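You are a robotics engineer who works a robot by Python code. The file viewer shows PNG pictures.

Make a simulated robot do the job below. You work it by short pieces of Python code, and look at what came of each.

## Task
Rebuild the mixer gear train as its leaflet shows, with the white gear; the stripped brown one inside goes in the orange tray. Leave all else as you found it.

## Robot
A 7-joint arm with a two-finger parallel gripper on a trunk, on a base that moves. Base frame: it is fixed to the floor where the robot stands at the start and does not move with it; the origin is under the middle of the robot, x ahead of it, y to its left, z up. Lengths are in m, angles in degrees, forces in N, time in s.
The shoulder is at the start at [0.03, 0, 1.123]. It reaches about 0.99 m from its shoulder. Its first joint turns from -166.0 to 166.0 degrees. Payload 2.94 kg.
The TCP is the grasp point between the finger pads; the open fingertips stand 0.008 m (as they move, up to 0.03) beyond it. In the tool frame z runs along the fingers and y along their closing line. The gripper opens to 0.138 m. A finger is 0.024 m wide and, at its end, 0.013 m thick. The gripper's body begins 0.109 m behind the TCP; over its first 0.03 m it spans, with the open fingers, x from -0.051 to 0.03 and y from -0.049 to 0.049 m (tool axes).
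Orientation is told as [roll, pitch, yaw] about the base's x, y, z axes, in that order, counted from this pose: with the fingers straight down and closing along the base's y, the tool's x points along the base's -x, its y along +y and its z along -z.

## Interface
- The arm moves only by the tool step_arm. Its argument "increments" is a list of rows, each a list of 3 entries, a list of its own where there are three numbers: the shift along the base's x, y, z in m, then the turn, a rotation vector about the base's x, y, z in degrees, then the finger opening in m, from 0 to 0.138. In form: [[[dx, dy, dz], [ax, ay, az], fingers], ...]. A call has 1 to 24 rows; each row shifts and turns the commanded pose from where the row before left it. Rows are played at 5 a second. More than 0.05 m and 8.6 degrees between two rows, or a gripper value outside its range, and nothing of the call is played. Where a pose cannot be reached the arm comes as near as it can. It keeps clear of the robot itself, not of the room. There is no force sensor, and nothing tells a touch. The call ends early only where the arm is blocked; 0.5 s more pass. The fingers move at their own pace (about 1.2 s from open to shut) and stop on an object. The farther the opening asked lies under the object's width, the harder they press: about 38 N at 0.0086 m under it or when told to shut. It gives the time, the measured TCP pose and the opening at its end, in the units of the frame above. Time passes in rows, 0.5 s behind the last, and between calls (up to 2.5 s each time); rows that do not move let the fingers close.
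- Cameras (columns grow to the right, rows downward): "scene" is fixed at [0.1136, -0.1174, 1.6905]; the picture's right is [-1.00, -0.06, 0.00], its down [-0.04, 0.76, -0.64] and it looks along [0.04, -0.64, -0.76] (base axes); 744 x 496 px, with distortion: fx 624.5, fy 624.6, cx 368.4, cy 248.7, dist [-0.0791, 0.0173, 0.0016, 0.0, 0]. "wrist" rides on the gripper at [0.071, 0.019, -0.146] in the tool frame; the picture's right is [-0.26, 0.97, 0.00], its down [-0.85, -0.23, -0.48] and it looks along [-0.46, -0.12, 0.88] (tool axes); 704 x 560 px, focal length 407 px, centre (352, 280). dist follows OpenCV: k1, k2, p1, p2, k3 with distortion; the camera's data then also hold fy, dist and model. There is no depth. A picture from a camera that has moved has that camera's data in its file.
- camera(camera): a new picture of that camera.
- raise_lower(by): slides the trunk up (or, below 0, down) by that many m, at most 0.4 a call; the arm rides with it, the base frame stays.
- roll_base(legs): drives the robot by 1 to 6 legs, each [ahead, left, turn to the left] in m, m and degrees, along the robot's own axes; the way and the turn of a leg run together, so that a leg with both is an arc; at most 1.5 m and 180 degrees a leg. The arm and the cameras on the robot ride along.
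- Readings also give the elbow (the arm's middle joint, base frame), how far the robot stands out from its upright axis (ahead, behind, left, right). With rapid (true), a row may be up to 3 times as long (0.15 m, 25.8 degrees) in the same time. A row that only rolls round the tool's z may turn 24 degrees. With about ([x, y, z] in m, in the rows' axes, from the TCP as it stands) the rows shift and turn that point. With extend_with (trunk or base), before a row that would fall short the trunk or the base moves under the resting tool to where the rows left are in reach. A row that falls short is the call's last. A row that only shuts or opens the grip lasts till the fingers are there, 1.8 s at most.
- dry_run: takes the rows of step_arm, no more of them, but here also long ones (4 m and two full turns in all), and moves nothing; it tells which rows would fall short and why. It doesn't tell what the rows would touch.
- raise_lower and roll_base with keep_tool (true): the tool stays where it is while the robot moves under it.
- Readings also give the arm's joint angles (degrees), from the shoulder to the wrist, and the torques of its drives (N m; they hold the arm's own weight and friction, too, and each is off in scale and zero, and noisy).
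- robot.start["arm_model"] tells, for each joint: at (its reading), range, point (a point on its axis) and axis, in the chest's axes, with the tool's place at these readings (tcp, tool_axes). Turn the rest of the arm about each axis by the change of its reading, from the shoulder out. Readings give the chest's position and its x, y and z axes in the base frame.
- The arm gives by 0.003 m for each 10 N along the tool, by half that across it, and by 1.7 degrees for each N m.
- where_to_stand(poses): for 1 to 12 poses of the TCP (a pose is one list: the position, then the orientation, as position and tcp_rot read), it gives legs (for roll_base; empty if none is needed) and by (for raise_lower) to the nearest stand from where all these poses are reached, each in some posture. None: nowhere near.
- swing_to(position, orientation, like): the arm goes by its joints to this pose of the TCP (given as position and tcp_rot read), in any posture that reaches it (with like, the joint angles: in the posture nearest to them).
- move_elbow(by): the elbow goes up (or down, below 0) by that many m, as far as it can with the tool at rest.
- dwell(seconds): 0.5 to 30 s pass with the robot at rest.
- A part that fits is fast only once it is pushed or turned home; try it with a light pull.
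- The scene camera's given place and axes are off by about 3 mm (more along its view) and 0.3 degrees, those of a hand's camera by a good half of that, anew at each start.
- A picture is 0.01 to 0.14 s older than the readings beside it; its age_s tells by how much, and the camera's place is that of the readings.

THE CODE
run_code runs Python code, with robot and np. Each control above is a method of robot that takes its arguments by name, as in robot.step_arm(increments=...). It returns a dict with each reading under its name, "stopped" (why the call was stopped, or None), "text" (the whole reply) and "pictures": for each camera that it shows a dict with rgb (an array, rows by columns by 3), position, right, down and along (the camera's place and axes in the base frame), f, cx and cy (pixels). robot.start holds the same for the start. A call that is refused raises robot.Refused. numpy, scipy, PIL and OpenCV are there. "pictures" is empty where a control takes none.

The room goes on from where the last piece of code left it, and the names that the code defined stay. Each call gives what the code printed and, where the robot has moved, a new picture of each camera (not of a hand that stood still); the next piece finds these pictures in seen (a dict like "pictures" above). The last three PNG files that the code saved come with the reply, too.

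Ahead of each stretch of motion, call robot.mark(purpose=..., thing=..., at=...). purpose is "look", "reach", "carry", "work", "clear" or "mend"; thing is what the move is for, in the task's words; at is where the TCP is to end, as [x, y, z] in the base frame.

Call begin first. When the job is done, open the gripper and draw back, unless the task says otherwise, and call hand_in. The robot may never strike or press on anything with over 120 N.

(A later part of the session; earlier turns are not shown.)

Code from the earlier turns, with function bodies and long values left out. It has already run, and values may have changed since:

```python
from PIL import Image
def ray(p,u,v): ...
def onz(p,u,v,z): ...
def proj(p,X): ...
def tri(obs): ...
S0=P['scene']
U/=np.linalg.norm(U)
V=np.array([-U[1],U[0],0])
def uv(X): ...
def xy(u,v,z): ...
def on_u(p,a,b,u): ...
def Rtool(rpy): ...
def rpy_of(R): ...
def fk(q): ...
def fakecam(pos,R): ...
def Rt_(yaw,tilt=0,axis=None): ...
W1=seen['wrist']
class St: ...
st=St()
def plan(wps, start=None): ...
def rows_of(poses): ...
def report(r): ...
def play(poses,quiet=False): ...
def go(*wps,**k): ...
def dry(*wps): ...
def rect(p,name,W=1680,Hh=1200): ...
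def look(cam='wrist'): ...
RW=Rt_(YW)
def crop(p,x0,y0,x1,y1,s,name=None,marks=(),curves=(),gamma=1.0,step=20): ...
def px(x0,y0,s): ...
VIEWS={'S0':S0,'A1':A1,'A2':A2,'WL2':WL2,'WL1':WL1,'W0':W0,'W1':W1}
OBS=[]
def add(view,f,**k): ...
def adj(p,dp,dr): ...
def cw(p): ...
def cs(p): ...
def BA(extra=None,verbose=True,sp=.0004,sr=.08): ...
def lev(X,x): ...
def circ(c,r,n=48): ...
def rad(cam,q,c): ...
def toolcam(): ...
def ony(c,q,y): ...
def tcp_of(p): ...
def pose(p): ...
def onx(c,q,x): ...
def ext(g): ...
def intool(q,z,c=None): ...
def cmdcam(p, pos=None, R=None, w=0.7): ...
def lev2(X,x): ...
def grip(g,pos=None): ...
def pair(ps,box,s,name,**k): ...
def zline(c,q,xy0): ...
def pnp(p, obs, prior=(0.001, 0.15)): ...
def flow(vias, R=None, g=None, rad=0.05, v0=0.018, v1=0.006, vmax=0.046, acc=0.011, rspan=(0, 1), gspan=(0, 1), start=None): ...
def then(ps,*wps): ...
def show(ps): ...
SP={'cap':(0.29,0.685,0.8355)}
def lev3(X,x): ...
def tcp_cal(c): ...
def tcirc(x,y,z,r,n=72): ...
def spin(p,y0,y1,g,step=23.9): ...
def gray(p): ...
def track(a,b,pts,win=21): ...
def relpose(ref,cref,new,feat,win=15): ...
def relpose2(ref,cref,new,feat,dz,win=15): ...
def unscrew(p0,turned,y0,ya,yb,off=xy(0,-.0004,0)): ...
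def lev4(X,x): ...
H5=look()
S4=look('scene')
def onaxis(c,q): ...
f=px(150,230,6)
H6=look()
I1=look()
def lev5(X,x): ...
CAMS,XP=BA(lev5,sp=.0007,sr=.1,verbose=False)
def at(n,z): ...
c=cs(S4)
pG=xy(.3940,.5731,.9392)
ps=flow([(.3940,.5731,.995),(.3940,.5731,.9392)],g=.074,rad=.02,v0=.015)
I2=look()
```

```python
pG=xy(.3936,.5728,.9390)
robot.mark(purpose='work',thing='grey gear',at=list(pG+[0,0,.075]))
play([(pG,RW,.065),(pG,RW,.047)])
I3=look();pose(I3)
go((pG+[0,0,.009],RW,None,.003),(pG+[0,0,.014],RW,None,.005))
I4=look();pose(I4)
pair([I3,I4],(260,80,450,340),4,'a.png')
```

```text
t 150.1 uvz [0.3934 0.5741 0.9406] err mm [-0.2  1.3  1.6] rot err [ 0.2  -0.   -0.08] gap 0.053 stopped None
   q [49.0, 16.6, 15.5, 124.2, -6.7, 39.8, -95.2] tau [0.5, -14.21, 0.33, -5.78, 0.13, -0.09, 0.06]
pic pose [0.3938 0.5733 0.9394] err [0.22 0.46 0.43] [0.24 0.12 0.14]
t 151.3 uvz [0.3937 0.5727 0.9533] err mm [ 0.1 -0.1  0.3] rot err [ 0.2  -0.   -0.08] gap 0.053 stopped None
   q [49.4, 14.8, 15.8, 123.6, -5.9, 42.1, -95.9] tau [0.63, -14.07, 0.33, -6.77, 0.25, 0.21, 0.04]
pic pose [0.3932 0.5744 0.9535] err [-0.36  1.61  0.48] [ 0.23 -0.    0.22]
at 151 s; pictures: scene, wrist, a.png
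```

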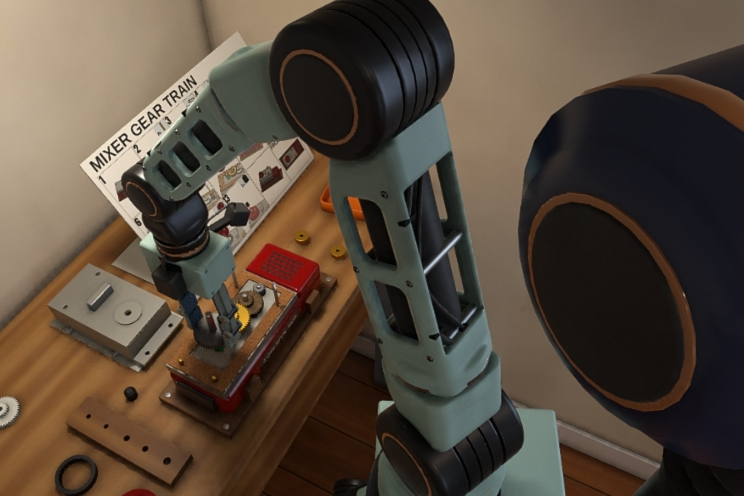

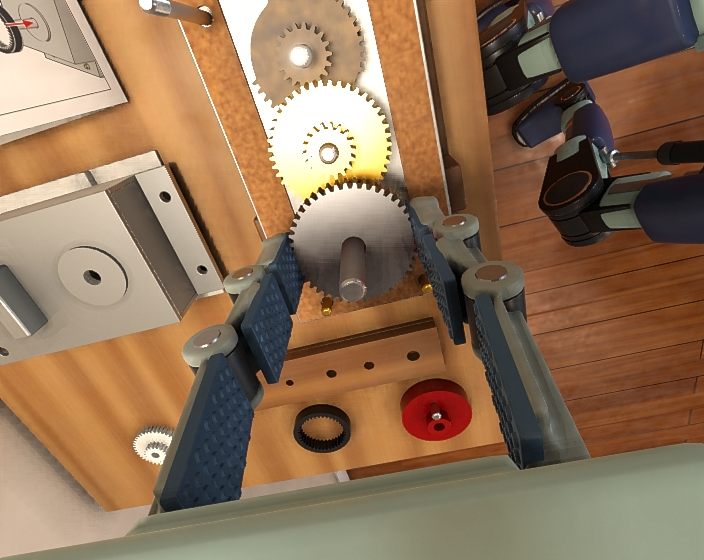

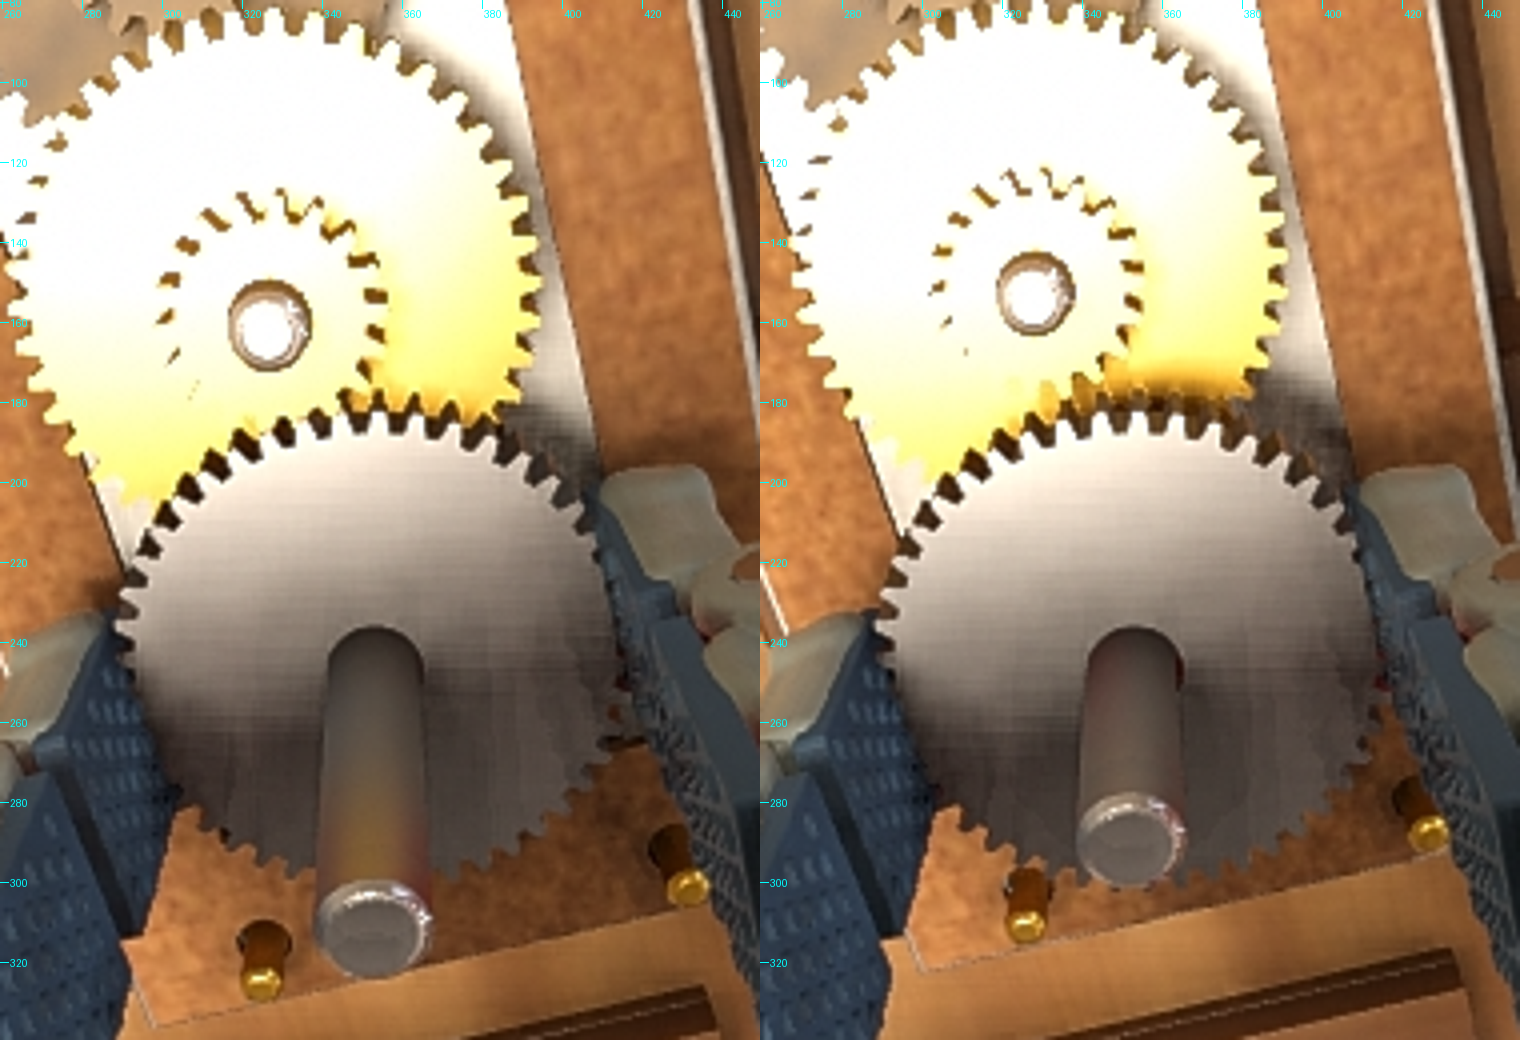

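```python
SP['grey']=(0.2295,0.585,0.8447)
robot.mark(purpose='carry',thing='grey gear',at=list(xy(*SP['grey'])))
u0,v0,z0=uv(pG)
ps=plan([(pG+[0,0,.07],RW,None,.0095)])
ps+=flow([(u0,v0,1.022),(.30,.58,1.015),(.2295,.585,.97),(.2295,.585,.851)],rad=[.01,.04,.05],start=ps[-1],v0=.011)
ps=then(ps,(xy(*SP['grey']),None,None,.0032))
print(len(ps));play(ps)
I5=look();pose(I5)
S5=look('scene')
crop(S5,150,230,350,450,5,'b.png',gamma=.8)
crop(I5,200,120,520,360,4,'a.png')
```

```text
18
t 155.1 uvz [0.2298 0.5851 0.8472] err mm [0.3 0.1 2.5] rot err [ 0.1   0.1  -0.08] gap 0.053 stopped None
   q [26.7, 31.6, 18.4, 123.3, -20.7, 27.8, -58.6] tau [0.27, -15.96, 0.8, -4.1, 0.08, -0.15, 0.09]
pic pose [0.2297 0.5845 0.8463] err [ 0.24 -0.53  1.57] [0.09 0.03 0.07]
at 155 s; pictures: scene, wrist, b.png, a.png
```

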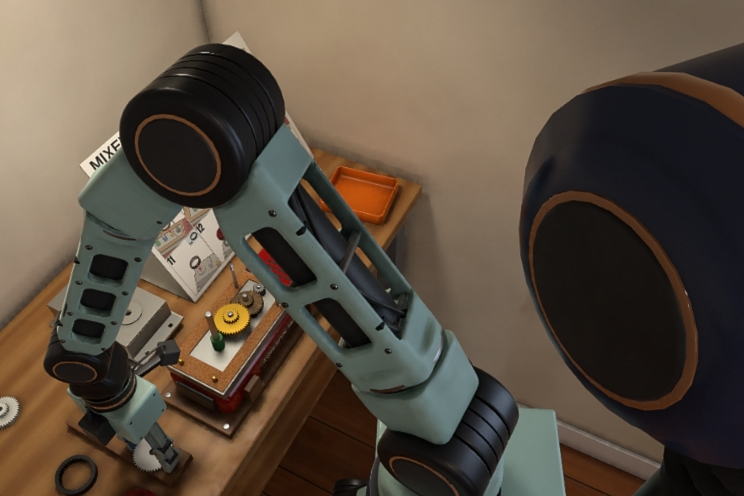

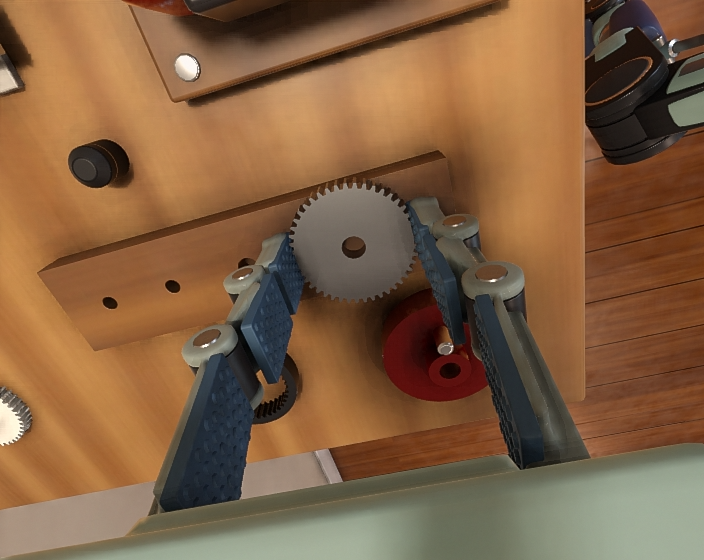

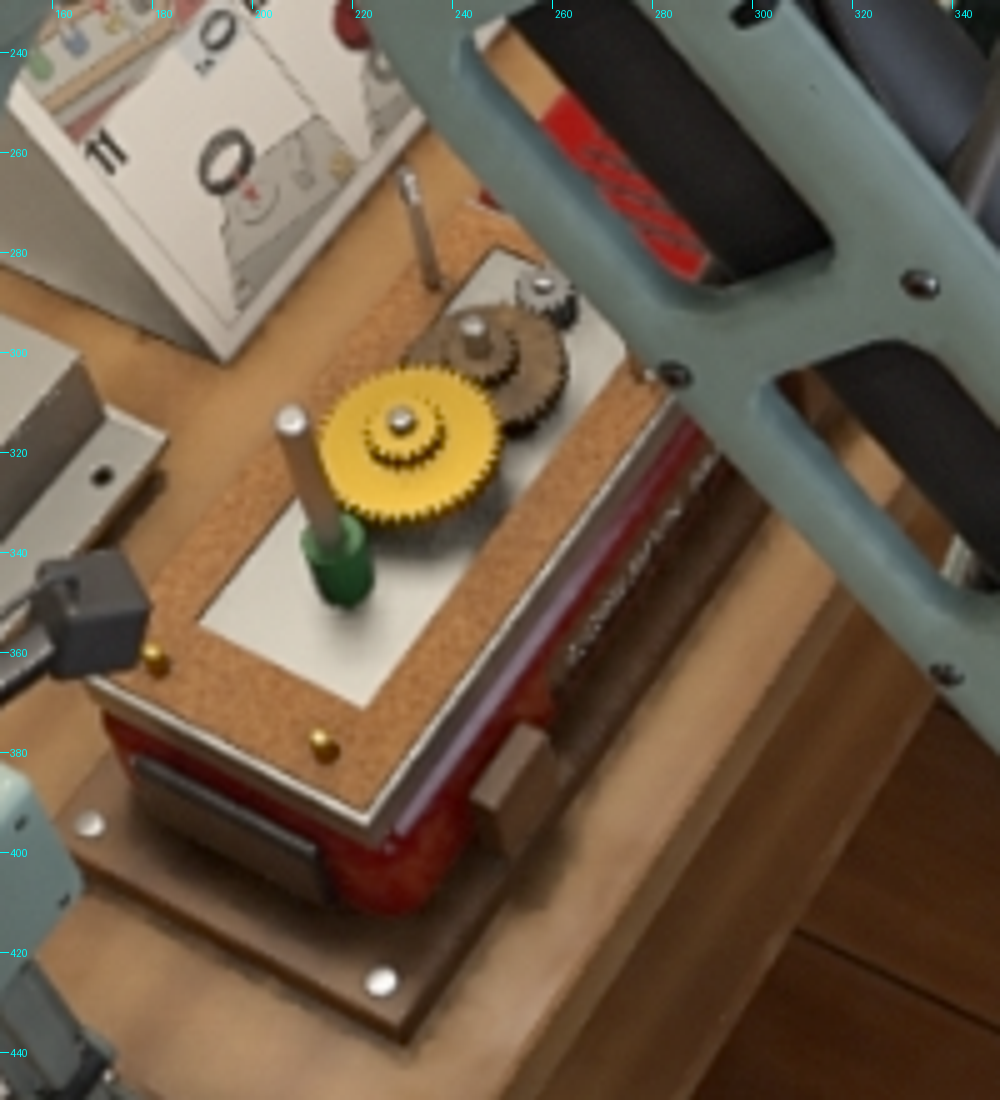

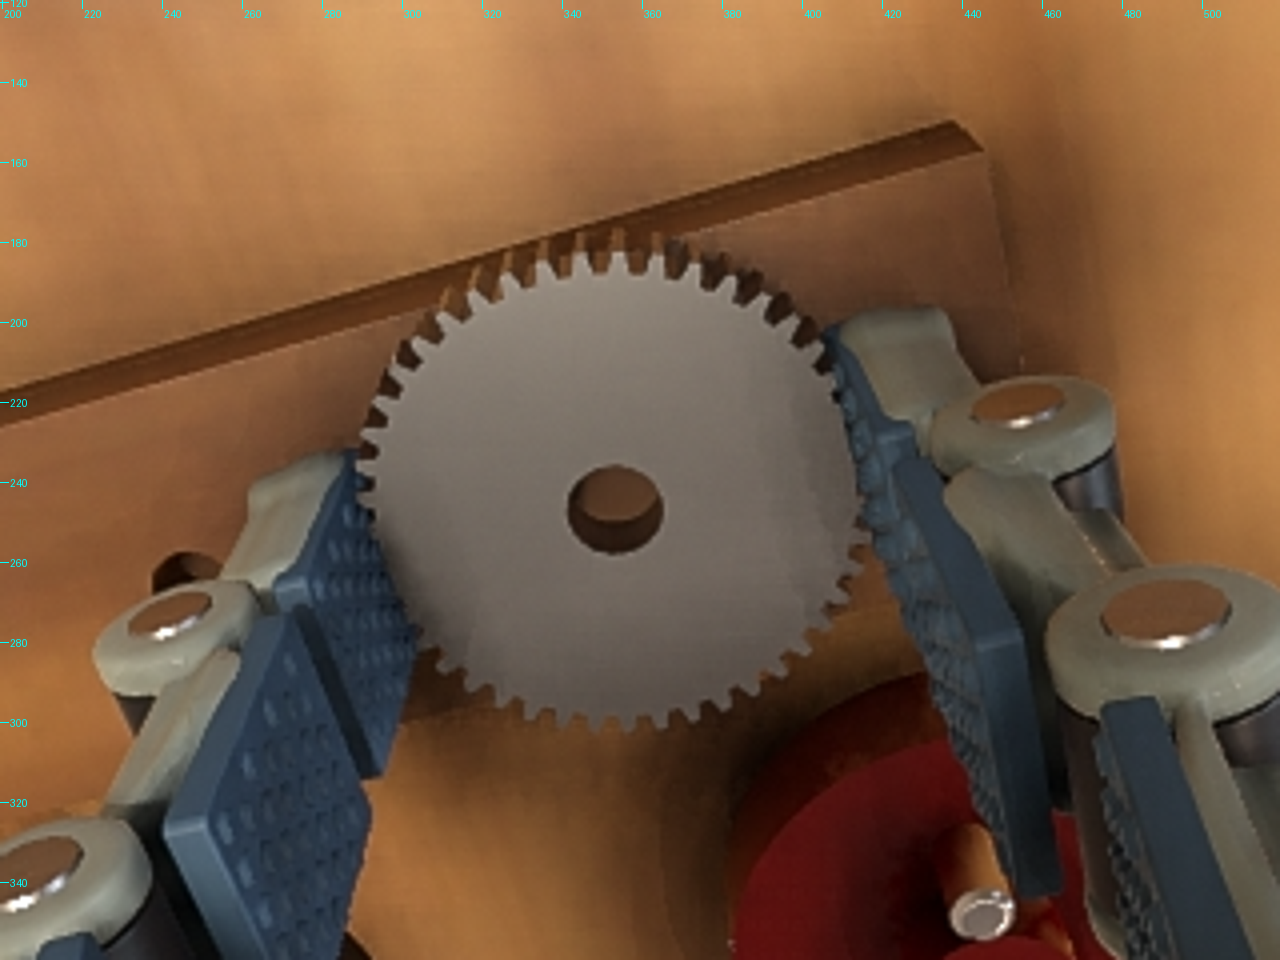

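```python
robot.mark(purpose='clear',thing='grey gear',at=list(xy(.2295,.585,.89)))
play([(st.p,RW,.072)])
I6=look()
pair([I5,I6],(260,140,450,330),4,'a.png')
pB=xy(.4332,.5730,.9312)
robot.mark(purpose='reach',thing='brass gear',at=list(pB))
ps=flow([(.2295,.585,.96),(.33,.577,1.02),(.4332,.5730,1.02),(.4332,.5730,.9312)],g=.07,rad=[.06,.04,.045])
print(len(ps));play(ps)
J1=look();pose(J1)
crop(J1,250,60,470,330,5,'b.png',gamma=1.,curves=[tcirc(0,0,.932-.9115,.0275),tcirc(0,0,.932-.9228,.003,30)])
```

```text
t 155.9 uvz [0.2282 0.585  0.8455] err mm [-1.3  0.   0.8] rot err [ 0.1  -0.   -0.08] gap 0.0727 stopped None
   q [26.7, 31.7, 18.3, 123.3, -20.8, 27.7, -58.6] tau [0.61, -16.26, 1.1, -4.62, 0.15, -0.01, 0.05]
12
t 158.9 uvz [0.4322 0.5732 0.932 ] err mm [-1.   0.2  0.8] rot err [-0.1  -0.1  -0.08] gap 0.0698 stopped None
   q [53.7, 19.1, 14.9, 122.5, -7.8, 39.5, -99.8] tau [0.43, -15.0, 0.41, -5.58, 0.12, -0.13, 0.08]
pic pose [0.4323 0.5728 0.9292] err [-0.93 -0.16 -1.99] [-0.18 -0.1   0.15]
at 159 s; pictures: scene, wrist, a.png, b.png
```

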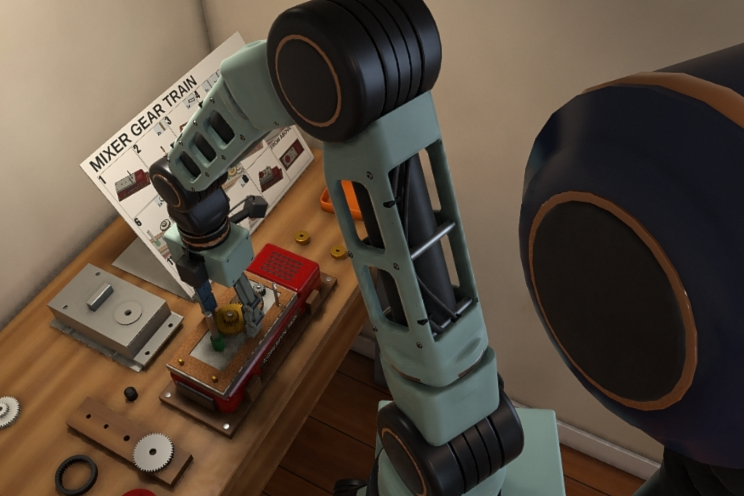

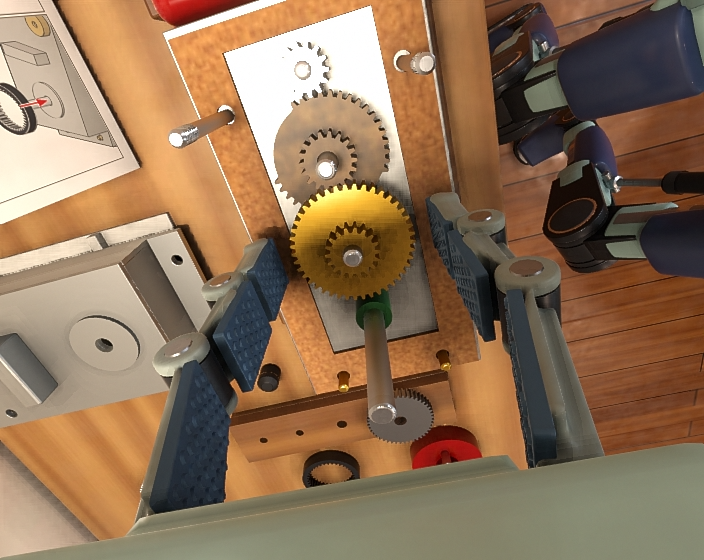

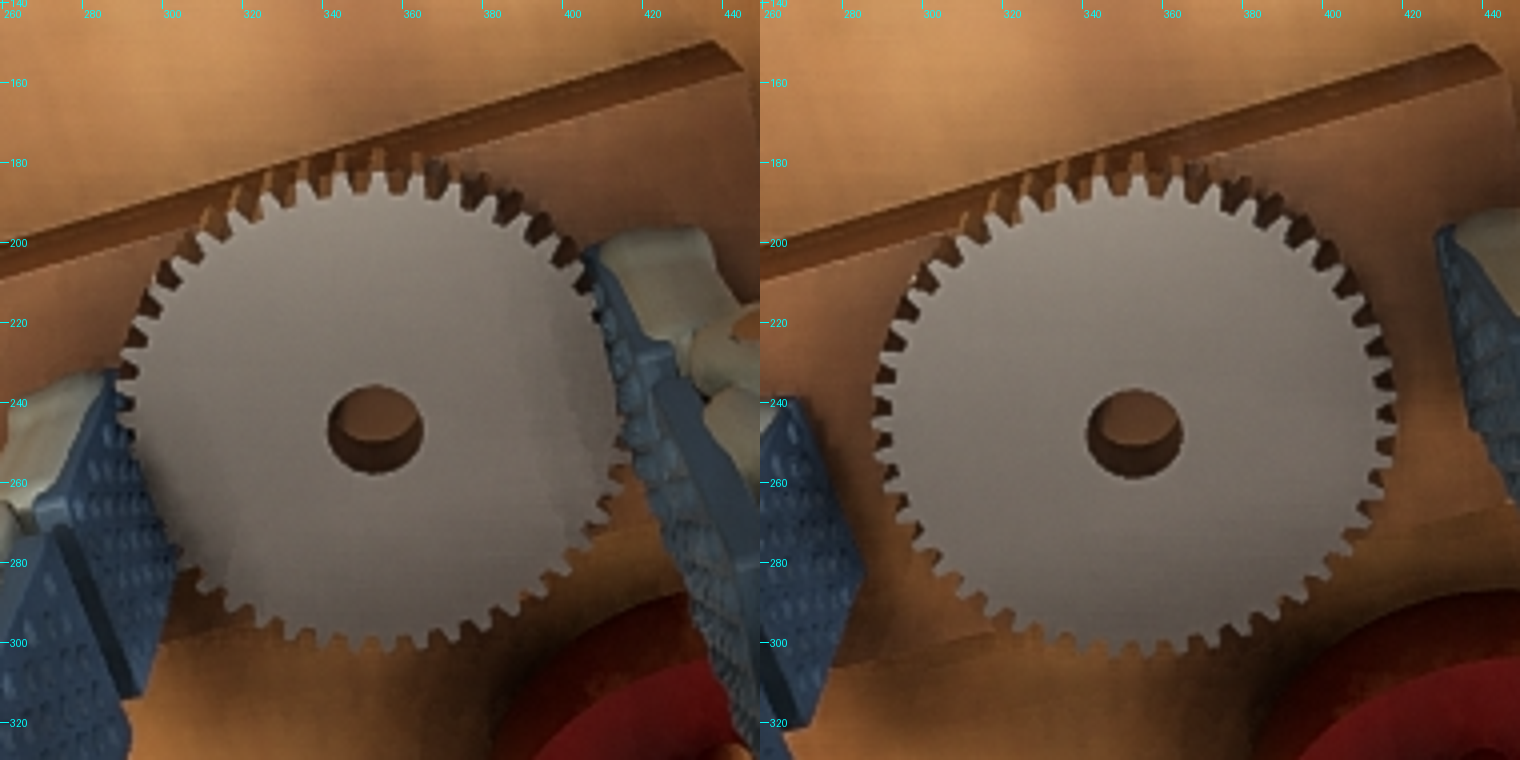

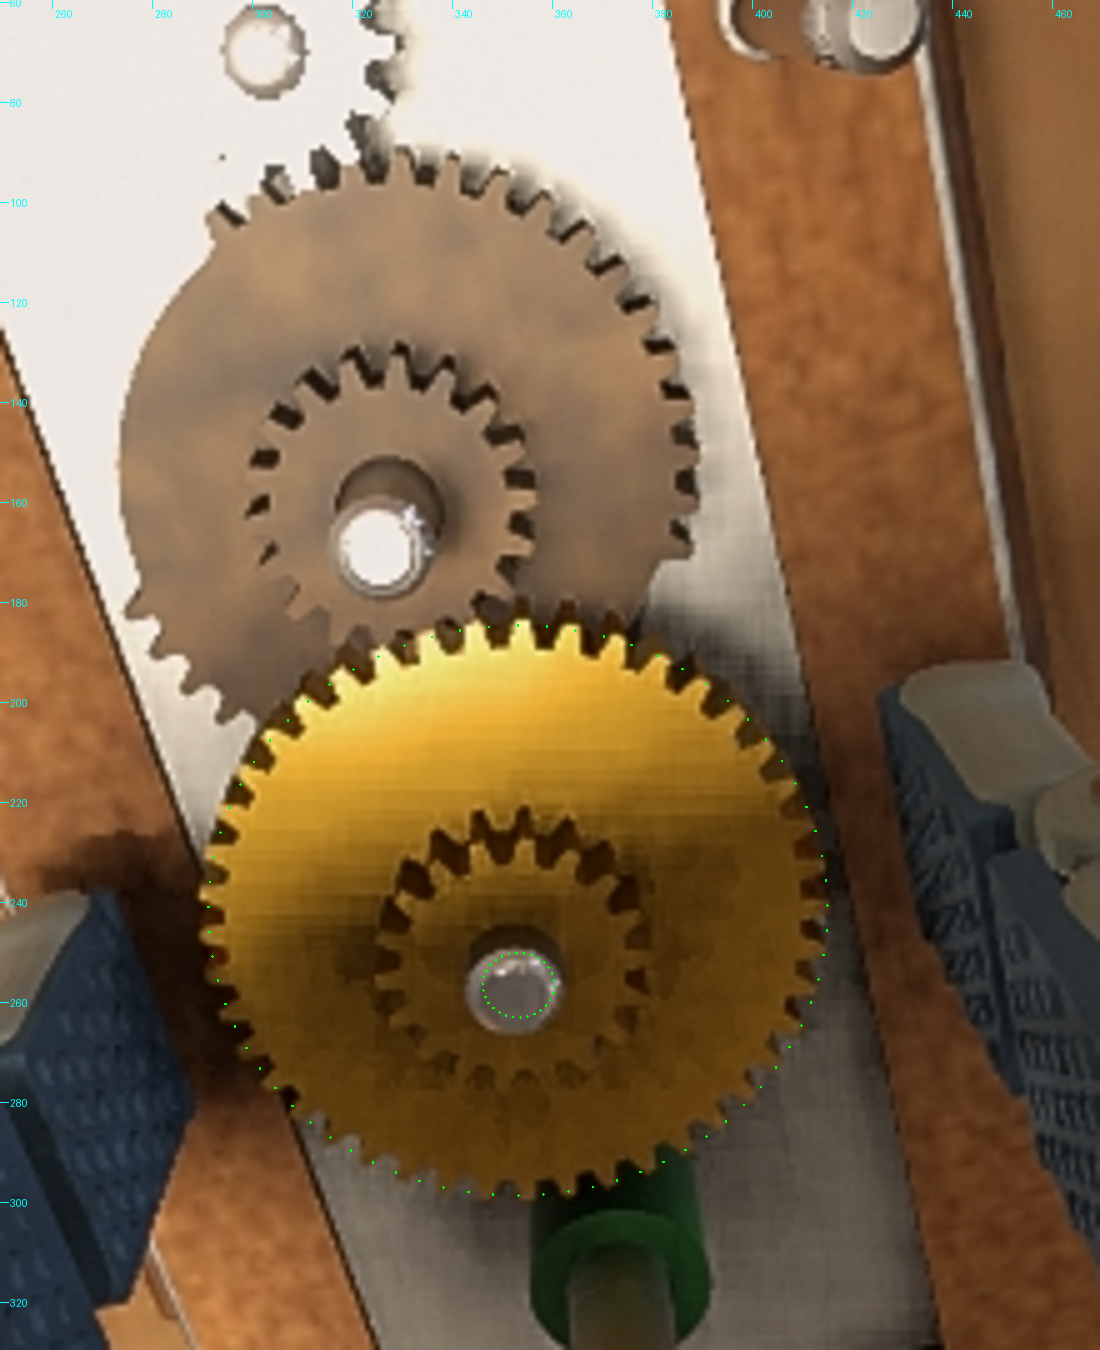

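```python
pB=xy(.4332,.5733,.9312)
robot.mark(purpose='work',thing='brass gear',at=list(pB+[0,0,.03]))
play([(pB,RW,.062),(pB,RW,.043)])
J2=look();pose(J2)
go((pB+[0,0,.009],RW,None,.003),(pB+[0,0,.03],RW,None,.007))
J3=look();pose(J3)
pair([J2,J3],(260,80,450,340),4,'a.png')
```

```text
t 160.1 uvz [0.4323 0.5732 0.932 ] err mm [-0.9 -0.1  0.8] rot err [-0.1  -0.1  -0.08] gap 0.0508 stopped None
   q [53.7, 19.1, 14.9, 122.5, -7.8, 39.5, -99.8] tau [0.69, -14.25, 0.25, -5.83, 0.12, -0.05, 0.06]
pic pose [0.4323 0.5729 0.9293] err [-0.9  -0.41 -1.9 ] [-0.16 -0.11  0.15]
t 161.7 uvz [0.4317 0.5735 0.9618] err mm [-1.5  0.2  0.6] rot err [-0.   -0.1  -0.08] gap 0.0508 stopped None
   q [54.4, 15.5, 15.5, 121.1, -6.1, 44.2, -101.3] tau [0.75, -13.89, 0.0, -7.03, 0.06, 0.05, 0.03]
pic pose [0.4323 0.5725 0.9599] err [-0.86 -0.76 -1.31] [-0.21 -0.19  0.19]
at 162 s; pictures: scene, wrist, a.png
```

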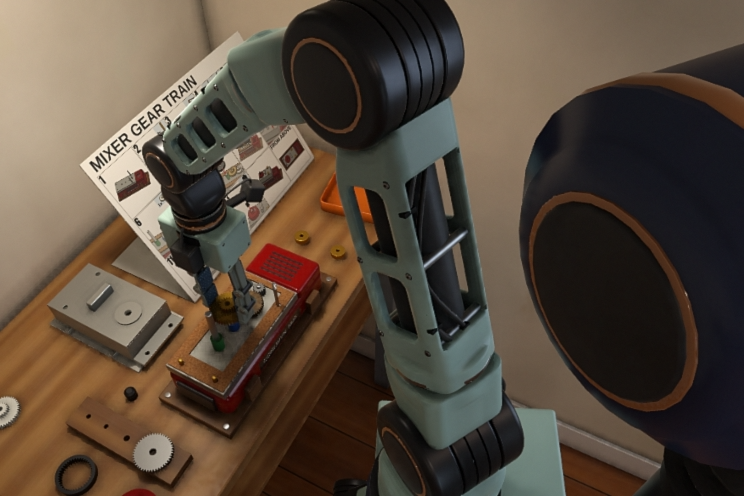

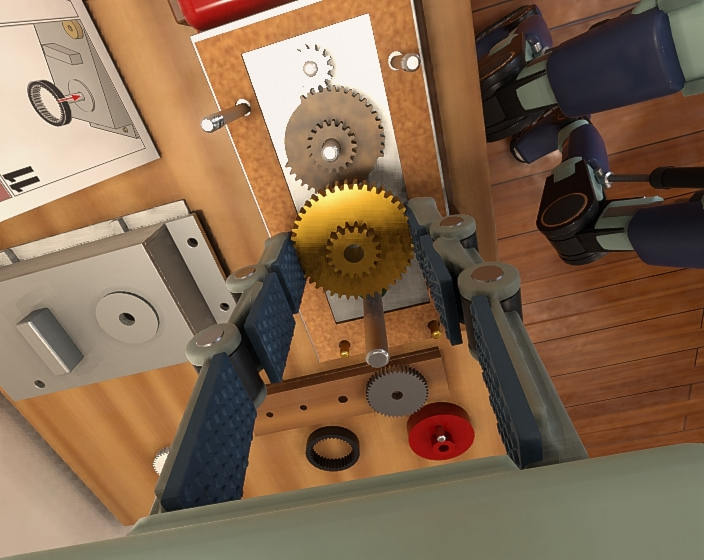

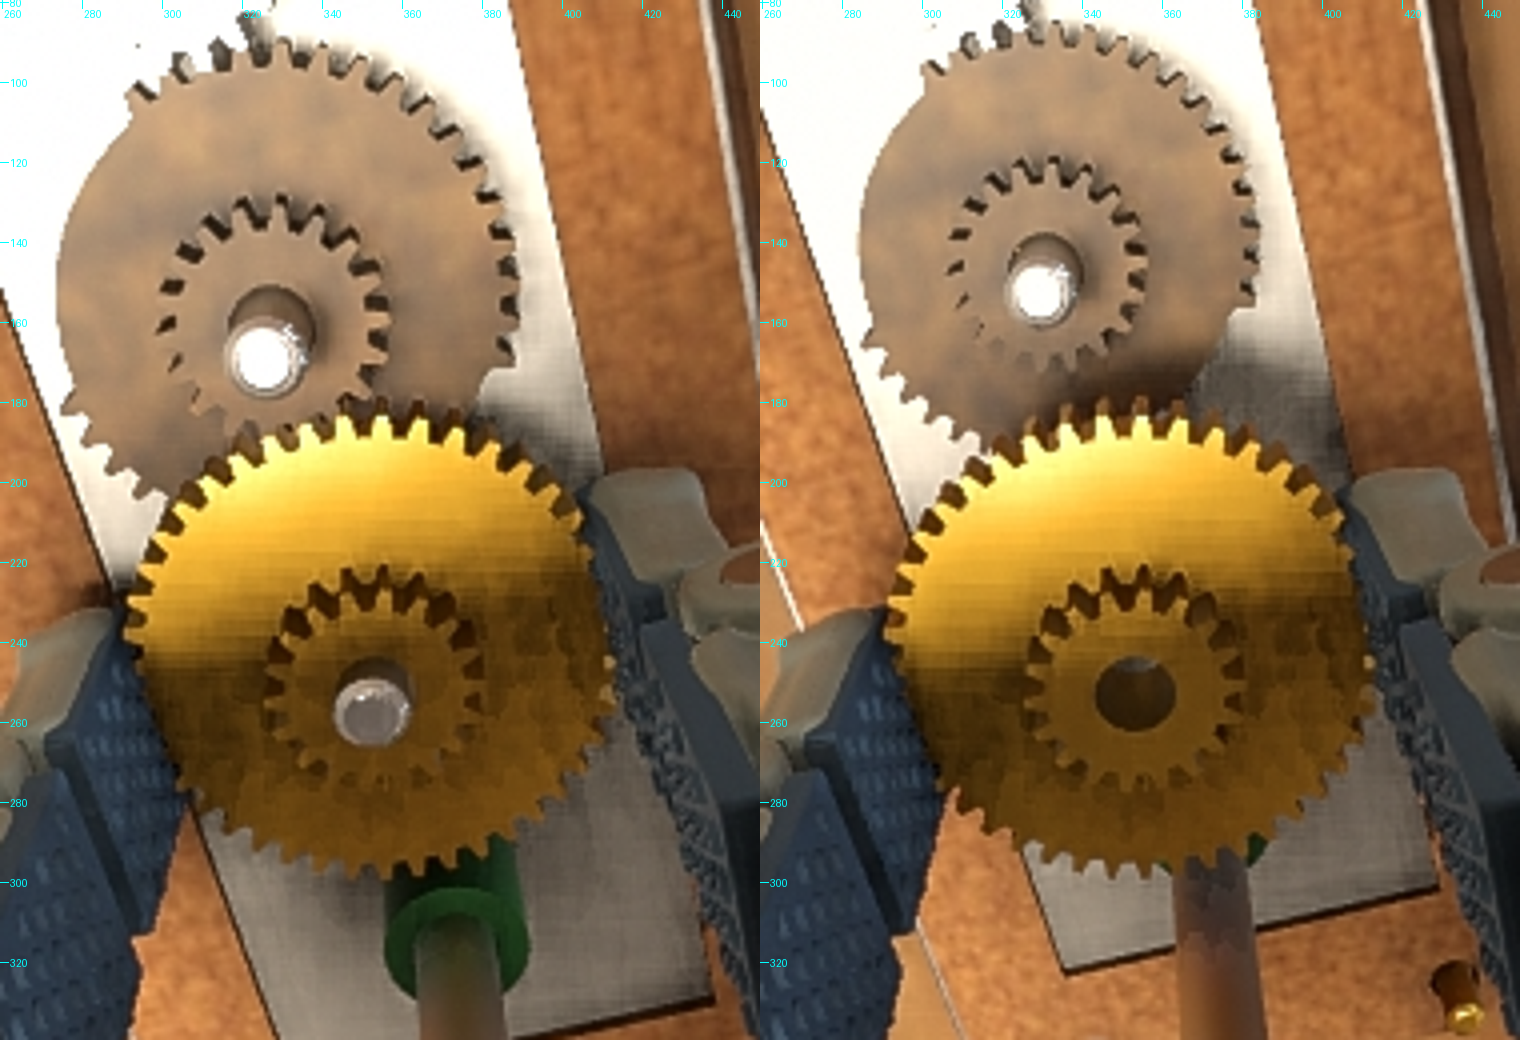

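```python
SP['brass']=(0.2295,0.685,0.8449)
robot.mark(purpose='carry',thing='brass gear',at=list(xy(*SP['brass'])))
ps=flow([(.4335,.5735,.985),(.425,.61,1.02),(.31,.67,1.01),(.2295,.685,.96),(.2295,.685,.851)],rad=[.015,.03,.05,.05],v0=.014)
ps=then(ps,(xy(*SP['brass']),None,None,.0032))
print(len(ps));play(ps)
J4=look();pose(J4)
S6=look('scene');crop(S6,170,250,300,400,7,'c.png',gamma=.8)
robot.mark(purpose='clear',thing='brass gear',at=list(xy(.2295,.685,.89)))
play([(st.p,RW,.07)])
J5=look()
pair([J4,J5],(260,140,450,330),4,'a.png')
pK=xy(.4711,.5734,.9237)
robot.mark(purpose='reach',thing='brown gear',at=list(pK))
ps=flow([(.2295,.685,.96),(.35,.63,1.025),(.4711,.5734,1.025),(.4711,.5734,.9237)],g=.064,rad=[.06,.04,.045])
print(len(ps));play(ps)
K1=look();pose(K1)
crop(K1,250,60,470,330,5,'b.png',gamma=1.,curves=[tcirc(0,0,.9245-.9035,.025),tcirc(0,0,.9245-.9228,.003,30)])
```

```text
14
t 164.6 uvz [0.2292 0.6848 0.8463] err mm [-0.3 -0.2  1.4] rot err [-0.1  -0.1  -0.08] gap 0.0508 stopped None
   q [26.5, 41.3, 17.1, 102.8, -18.1, 38.8, -65.5] tau [1.29, -18.93, 0.85, -5.9, -0.03, -0.43, 0.05]
pic pose [0.2301 0.6853 0.8469] err [0.59 0.28 1.99] [-0.15 -0.13  0.18]
t 165.4 uvz [0.2292 0.6851 0.8451] err mm [-0.3  0.1  0.2] rot err [-0.1  -0.1  -0.08] gap 0.0704 stopped None
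   q [26.5, 41.4, 17.0, 102.8, -18.1, 38.7, -65.5] tau [0.49, -20.09, 1.45, -5.67, 0.17, -0.04, 0.05]
14
t 168.7 uvz [0.4702 0.5725 0.9255] err mm [-0.9 -0.9  1.8] rot err [ 0.   -0.3   0.02] gap 0.0648 stopped None
   q [56.9, 21.0, 12.9, 120.5, -7.7, 39.2, -105.2] tau [0.71, -14.97, 0.17, -6.02, 0.05, -0.17, 0.08]
pic pose [0.4704 0.5726 0.9255] err [-0.74 -0.84  1.82] [-0.09 -0.36  0.23]
at 169 s; pictures: scene, wrist, c.png, a.png, b.png
```

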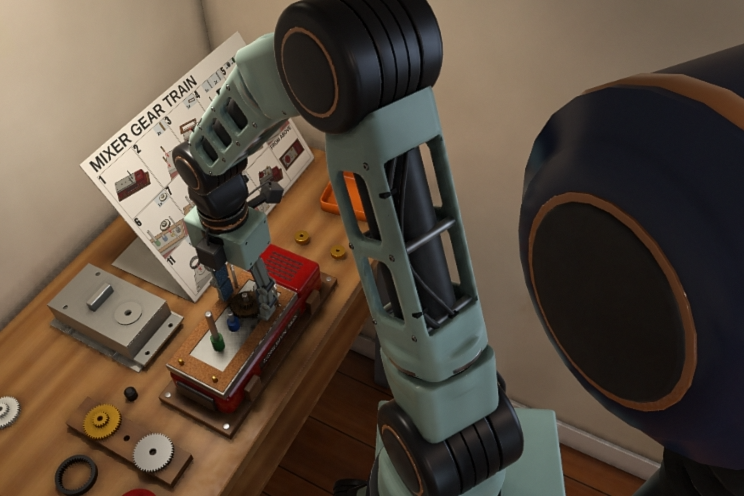

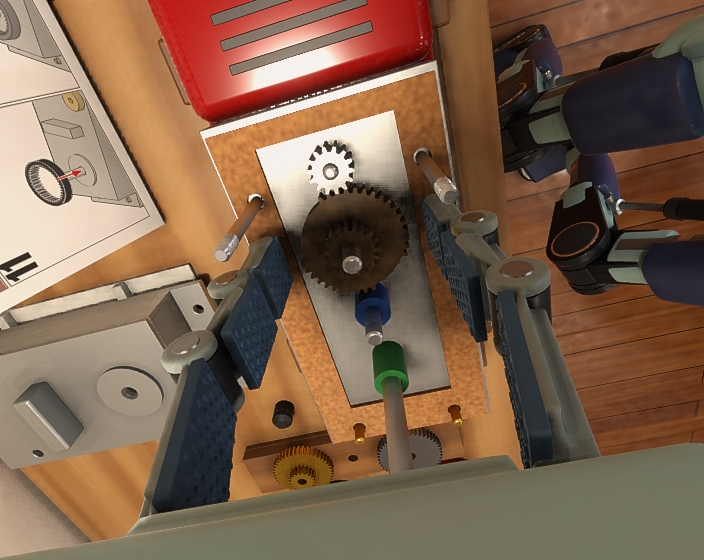

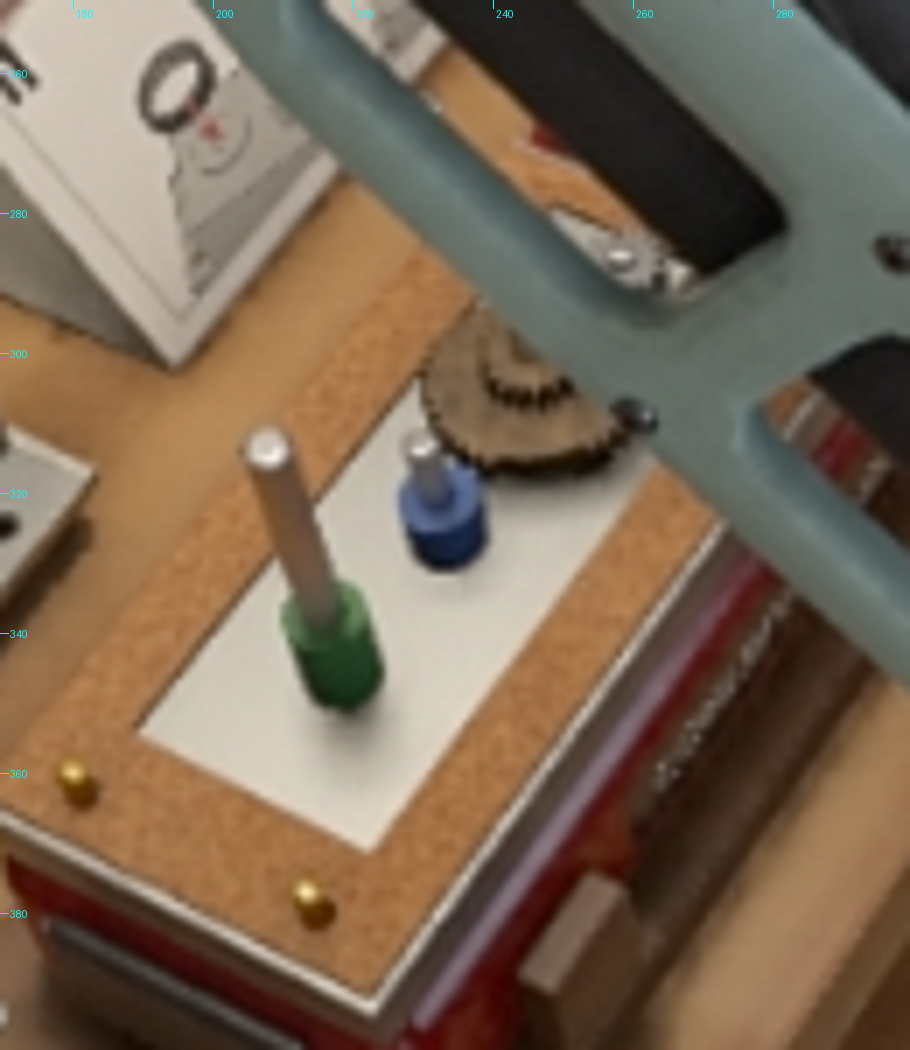

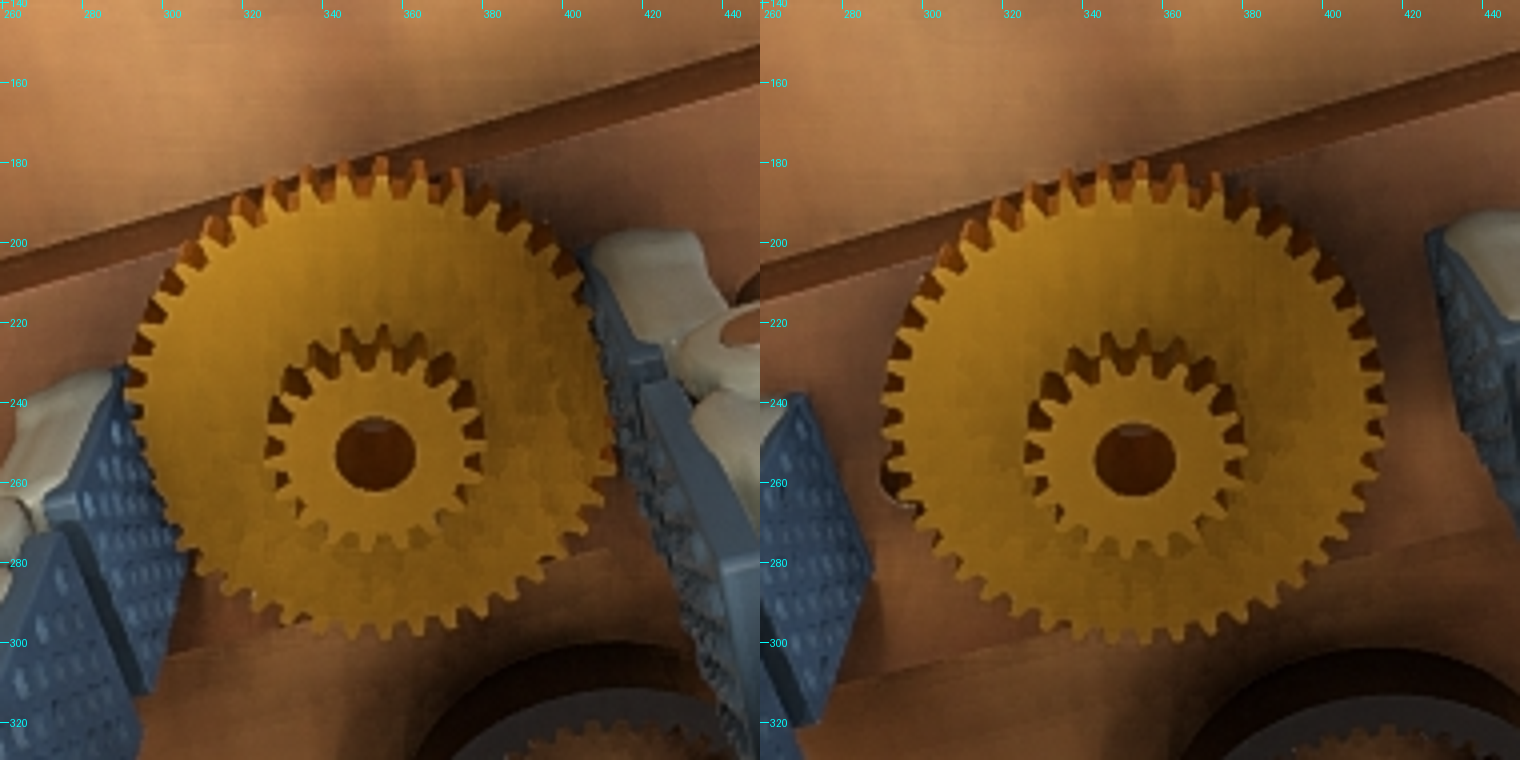

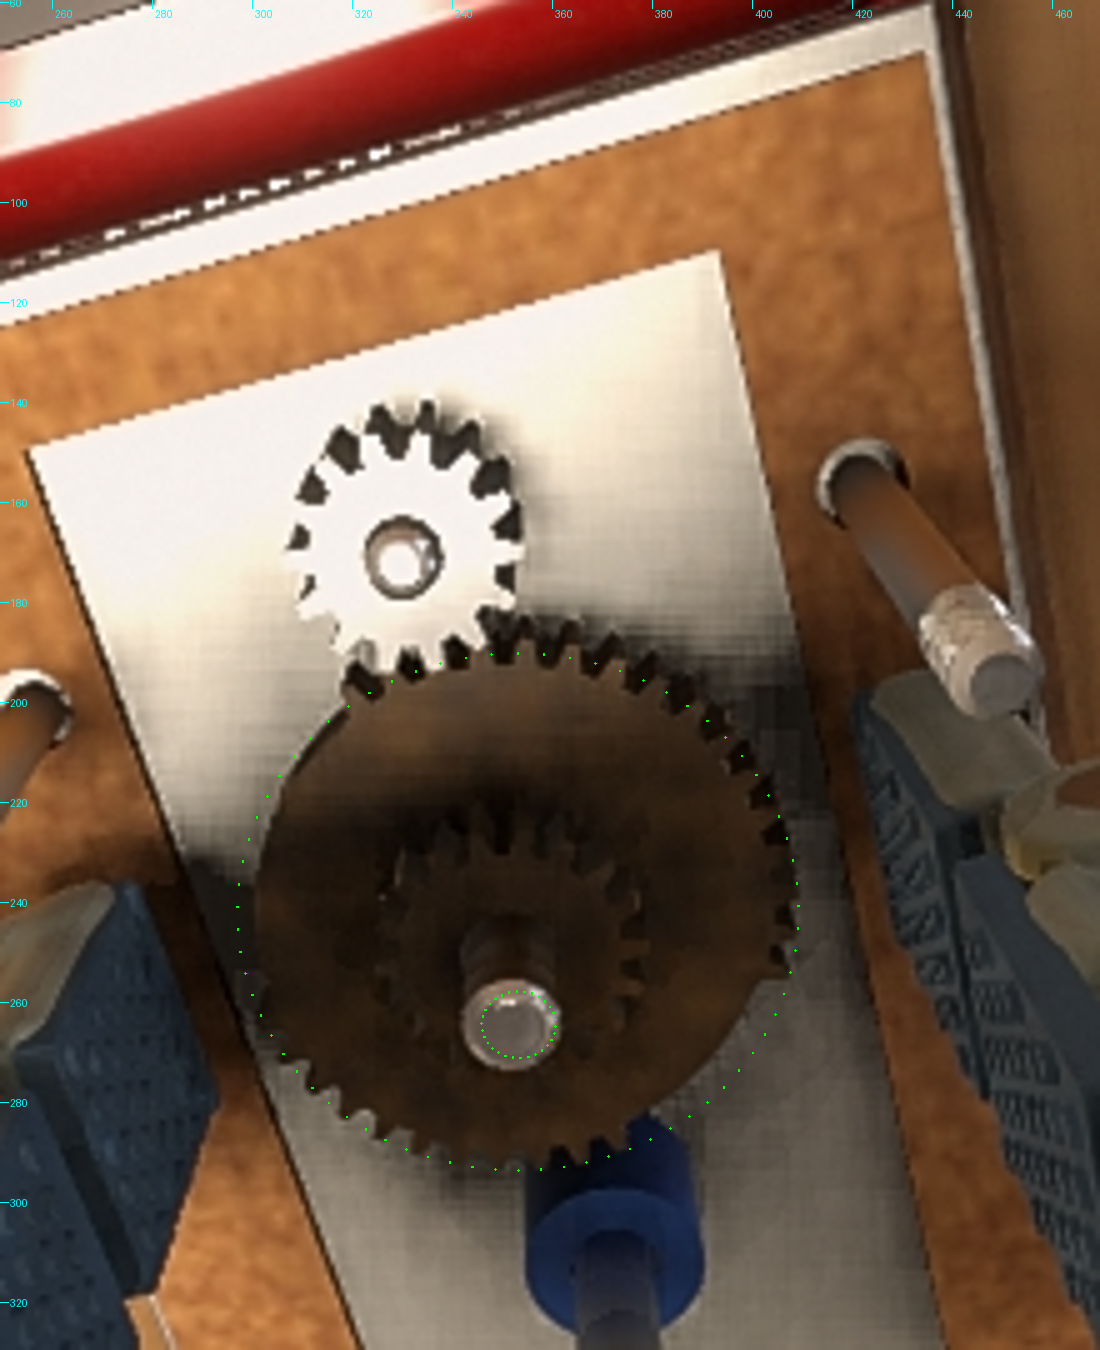

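```python
pK=xy(.4711,.5738,.9235)
robot.mark(purpose='work',thing='stripped brown gear',at=list(pK+[0,0,.036]))
play([(pK,RW,.056),(pK,RW,.037)])
K2=look();pose(K2)
go((pK+[0,0,.009],RW,None,.003),(pK+[0,0,.036],RW,None,.007))
K3=look();pose(K3)
pair([K2,K3],(260,80,450,340),4,'a.png',gamma=.7)
crop(S0,305,150,420,240,10,'b.png',gamma=1)
crop(W1,195,325,320,445,8,'c.png',gamma=1)
```

```text
t 169.8 uvz [0.4705 0.5727 0.9255] err mm [-0.6 -1.1  2. ] rot err [ 0.1  -0.3   0.02] gap 0.0469 stopped None
   q [56.9, 21.0, 12.9, 120.4, -7.7, 39.2, -105.2] tau [0.67, -15.19, 0.31, -5.77, 0.16, -0.05, 0.05]
pic pose [0.4707 0.5727 0.9255] err [-0.43 -1.09  2.01] [-0.07 -0.38  0.24]
t 171.5 uvz [0.4713 0.5741 0.9614] err mm [0.2 0.3 1.9] rot err [ 0.1  -0.3   0.02] gap 0.0469 stopped None
   q [57.6, 17.1, 13.6, 118.7, -6.0, 44.7, -106.6] tau [0.69, -13.79, 0.32, -6.73, 0.15, 0.01, 0.06]
pic pose [0.4707 0.5737 0.9618] err [-0.37 -0.07  2.26] [ 0.   -0.27  0.33]
at 172 s; pictures: scene, wrist, a.png, b.png, c.png
```

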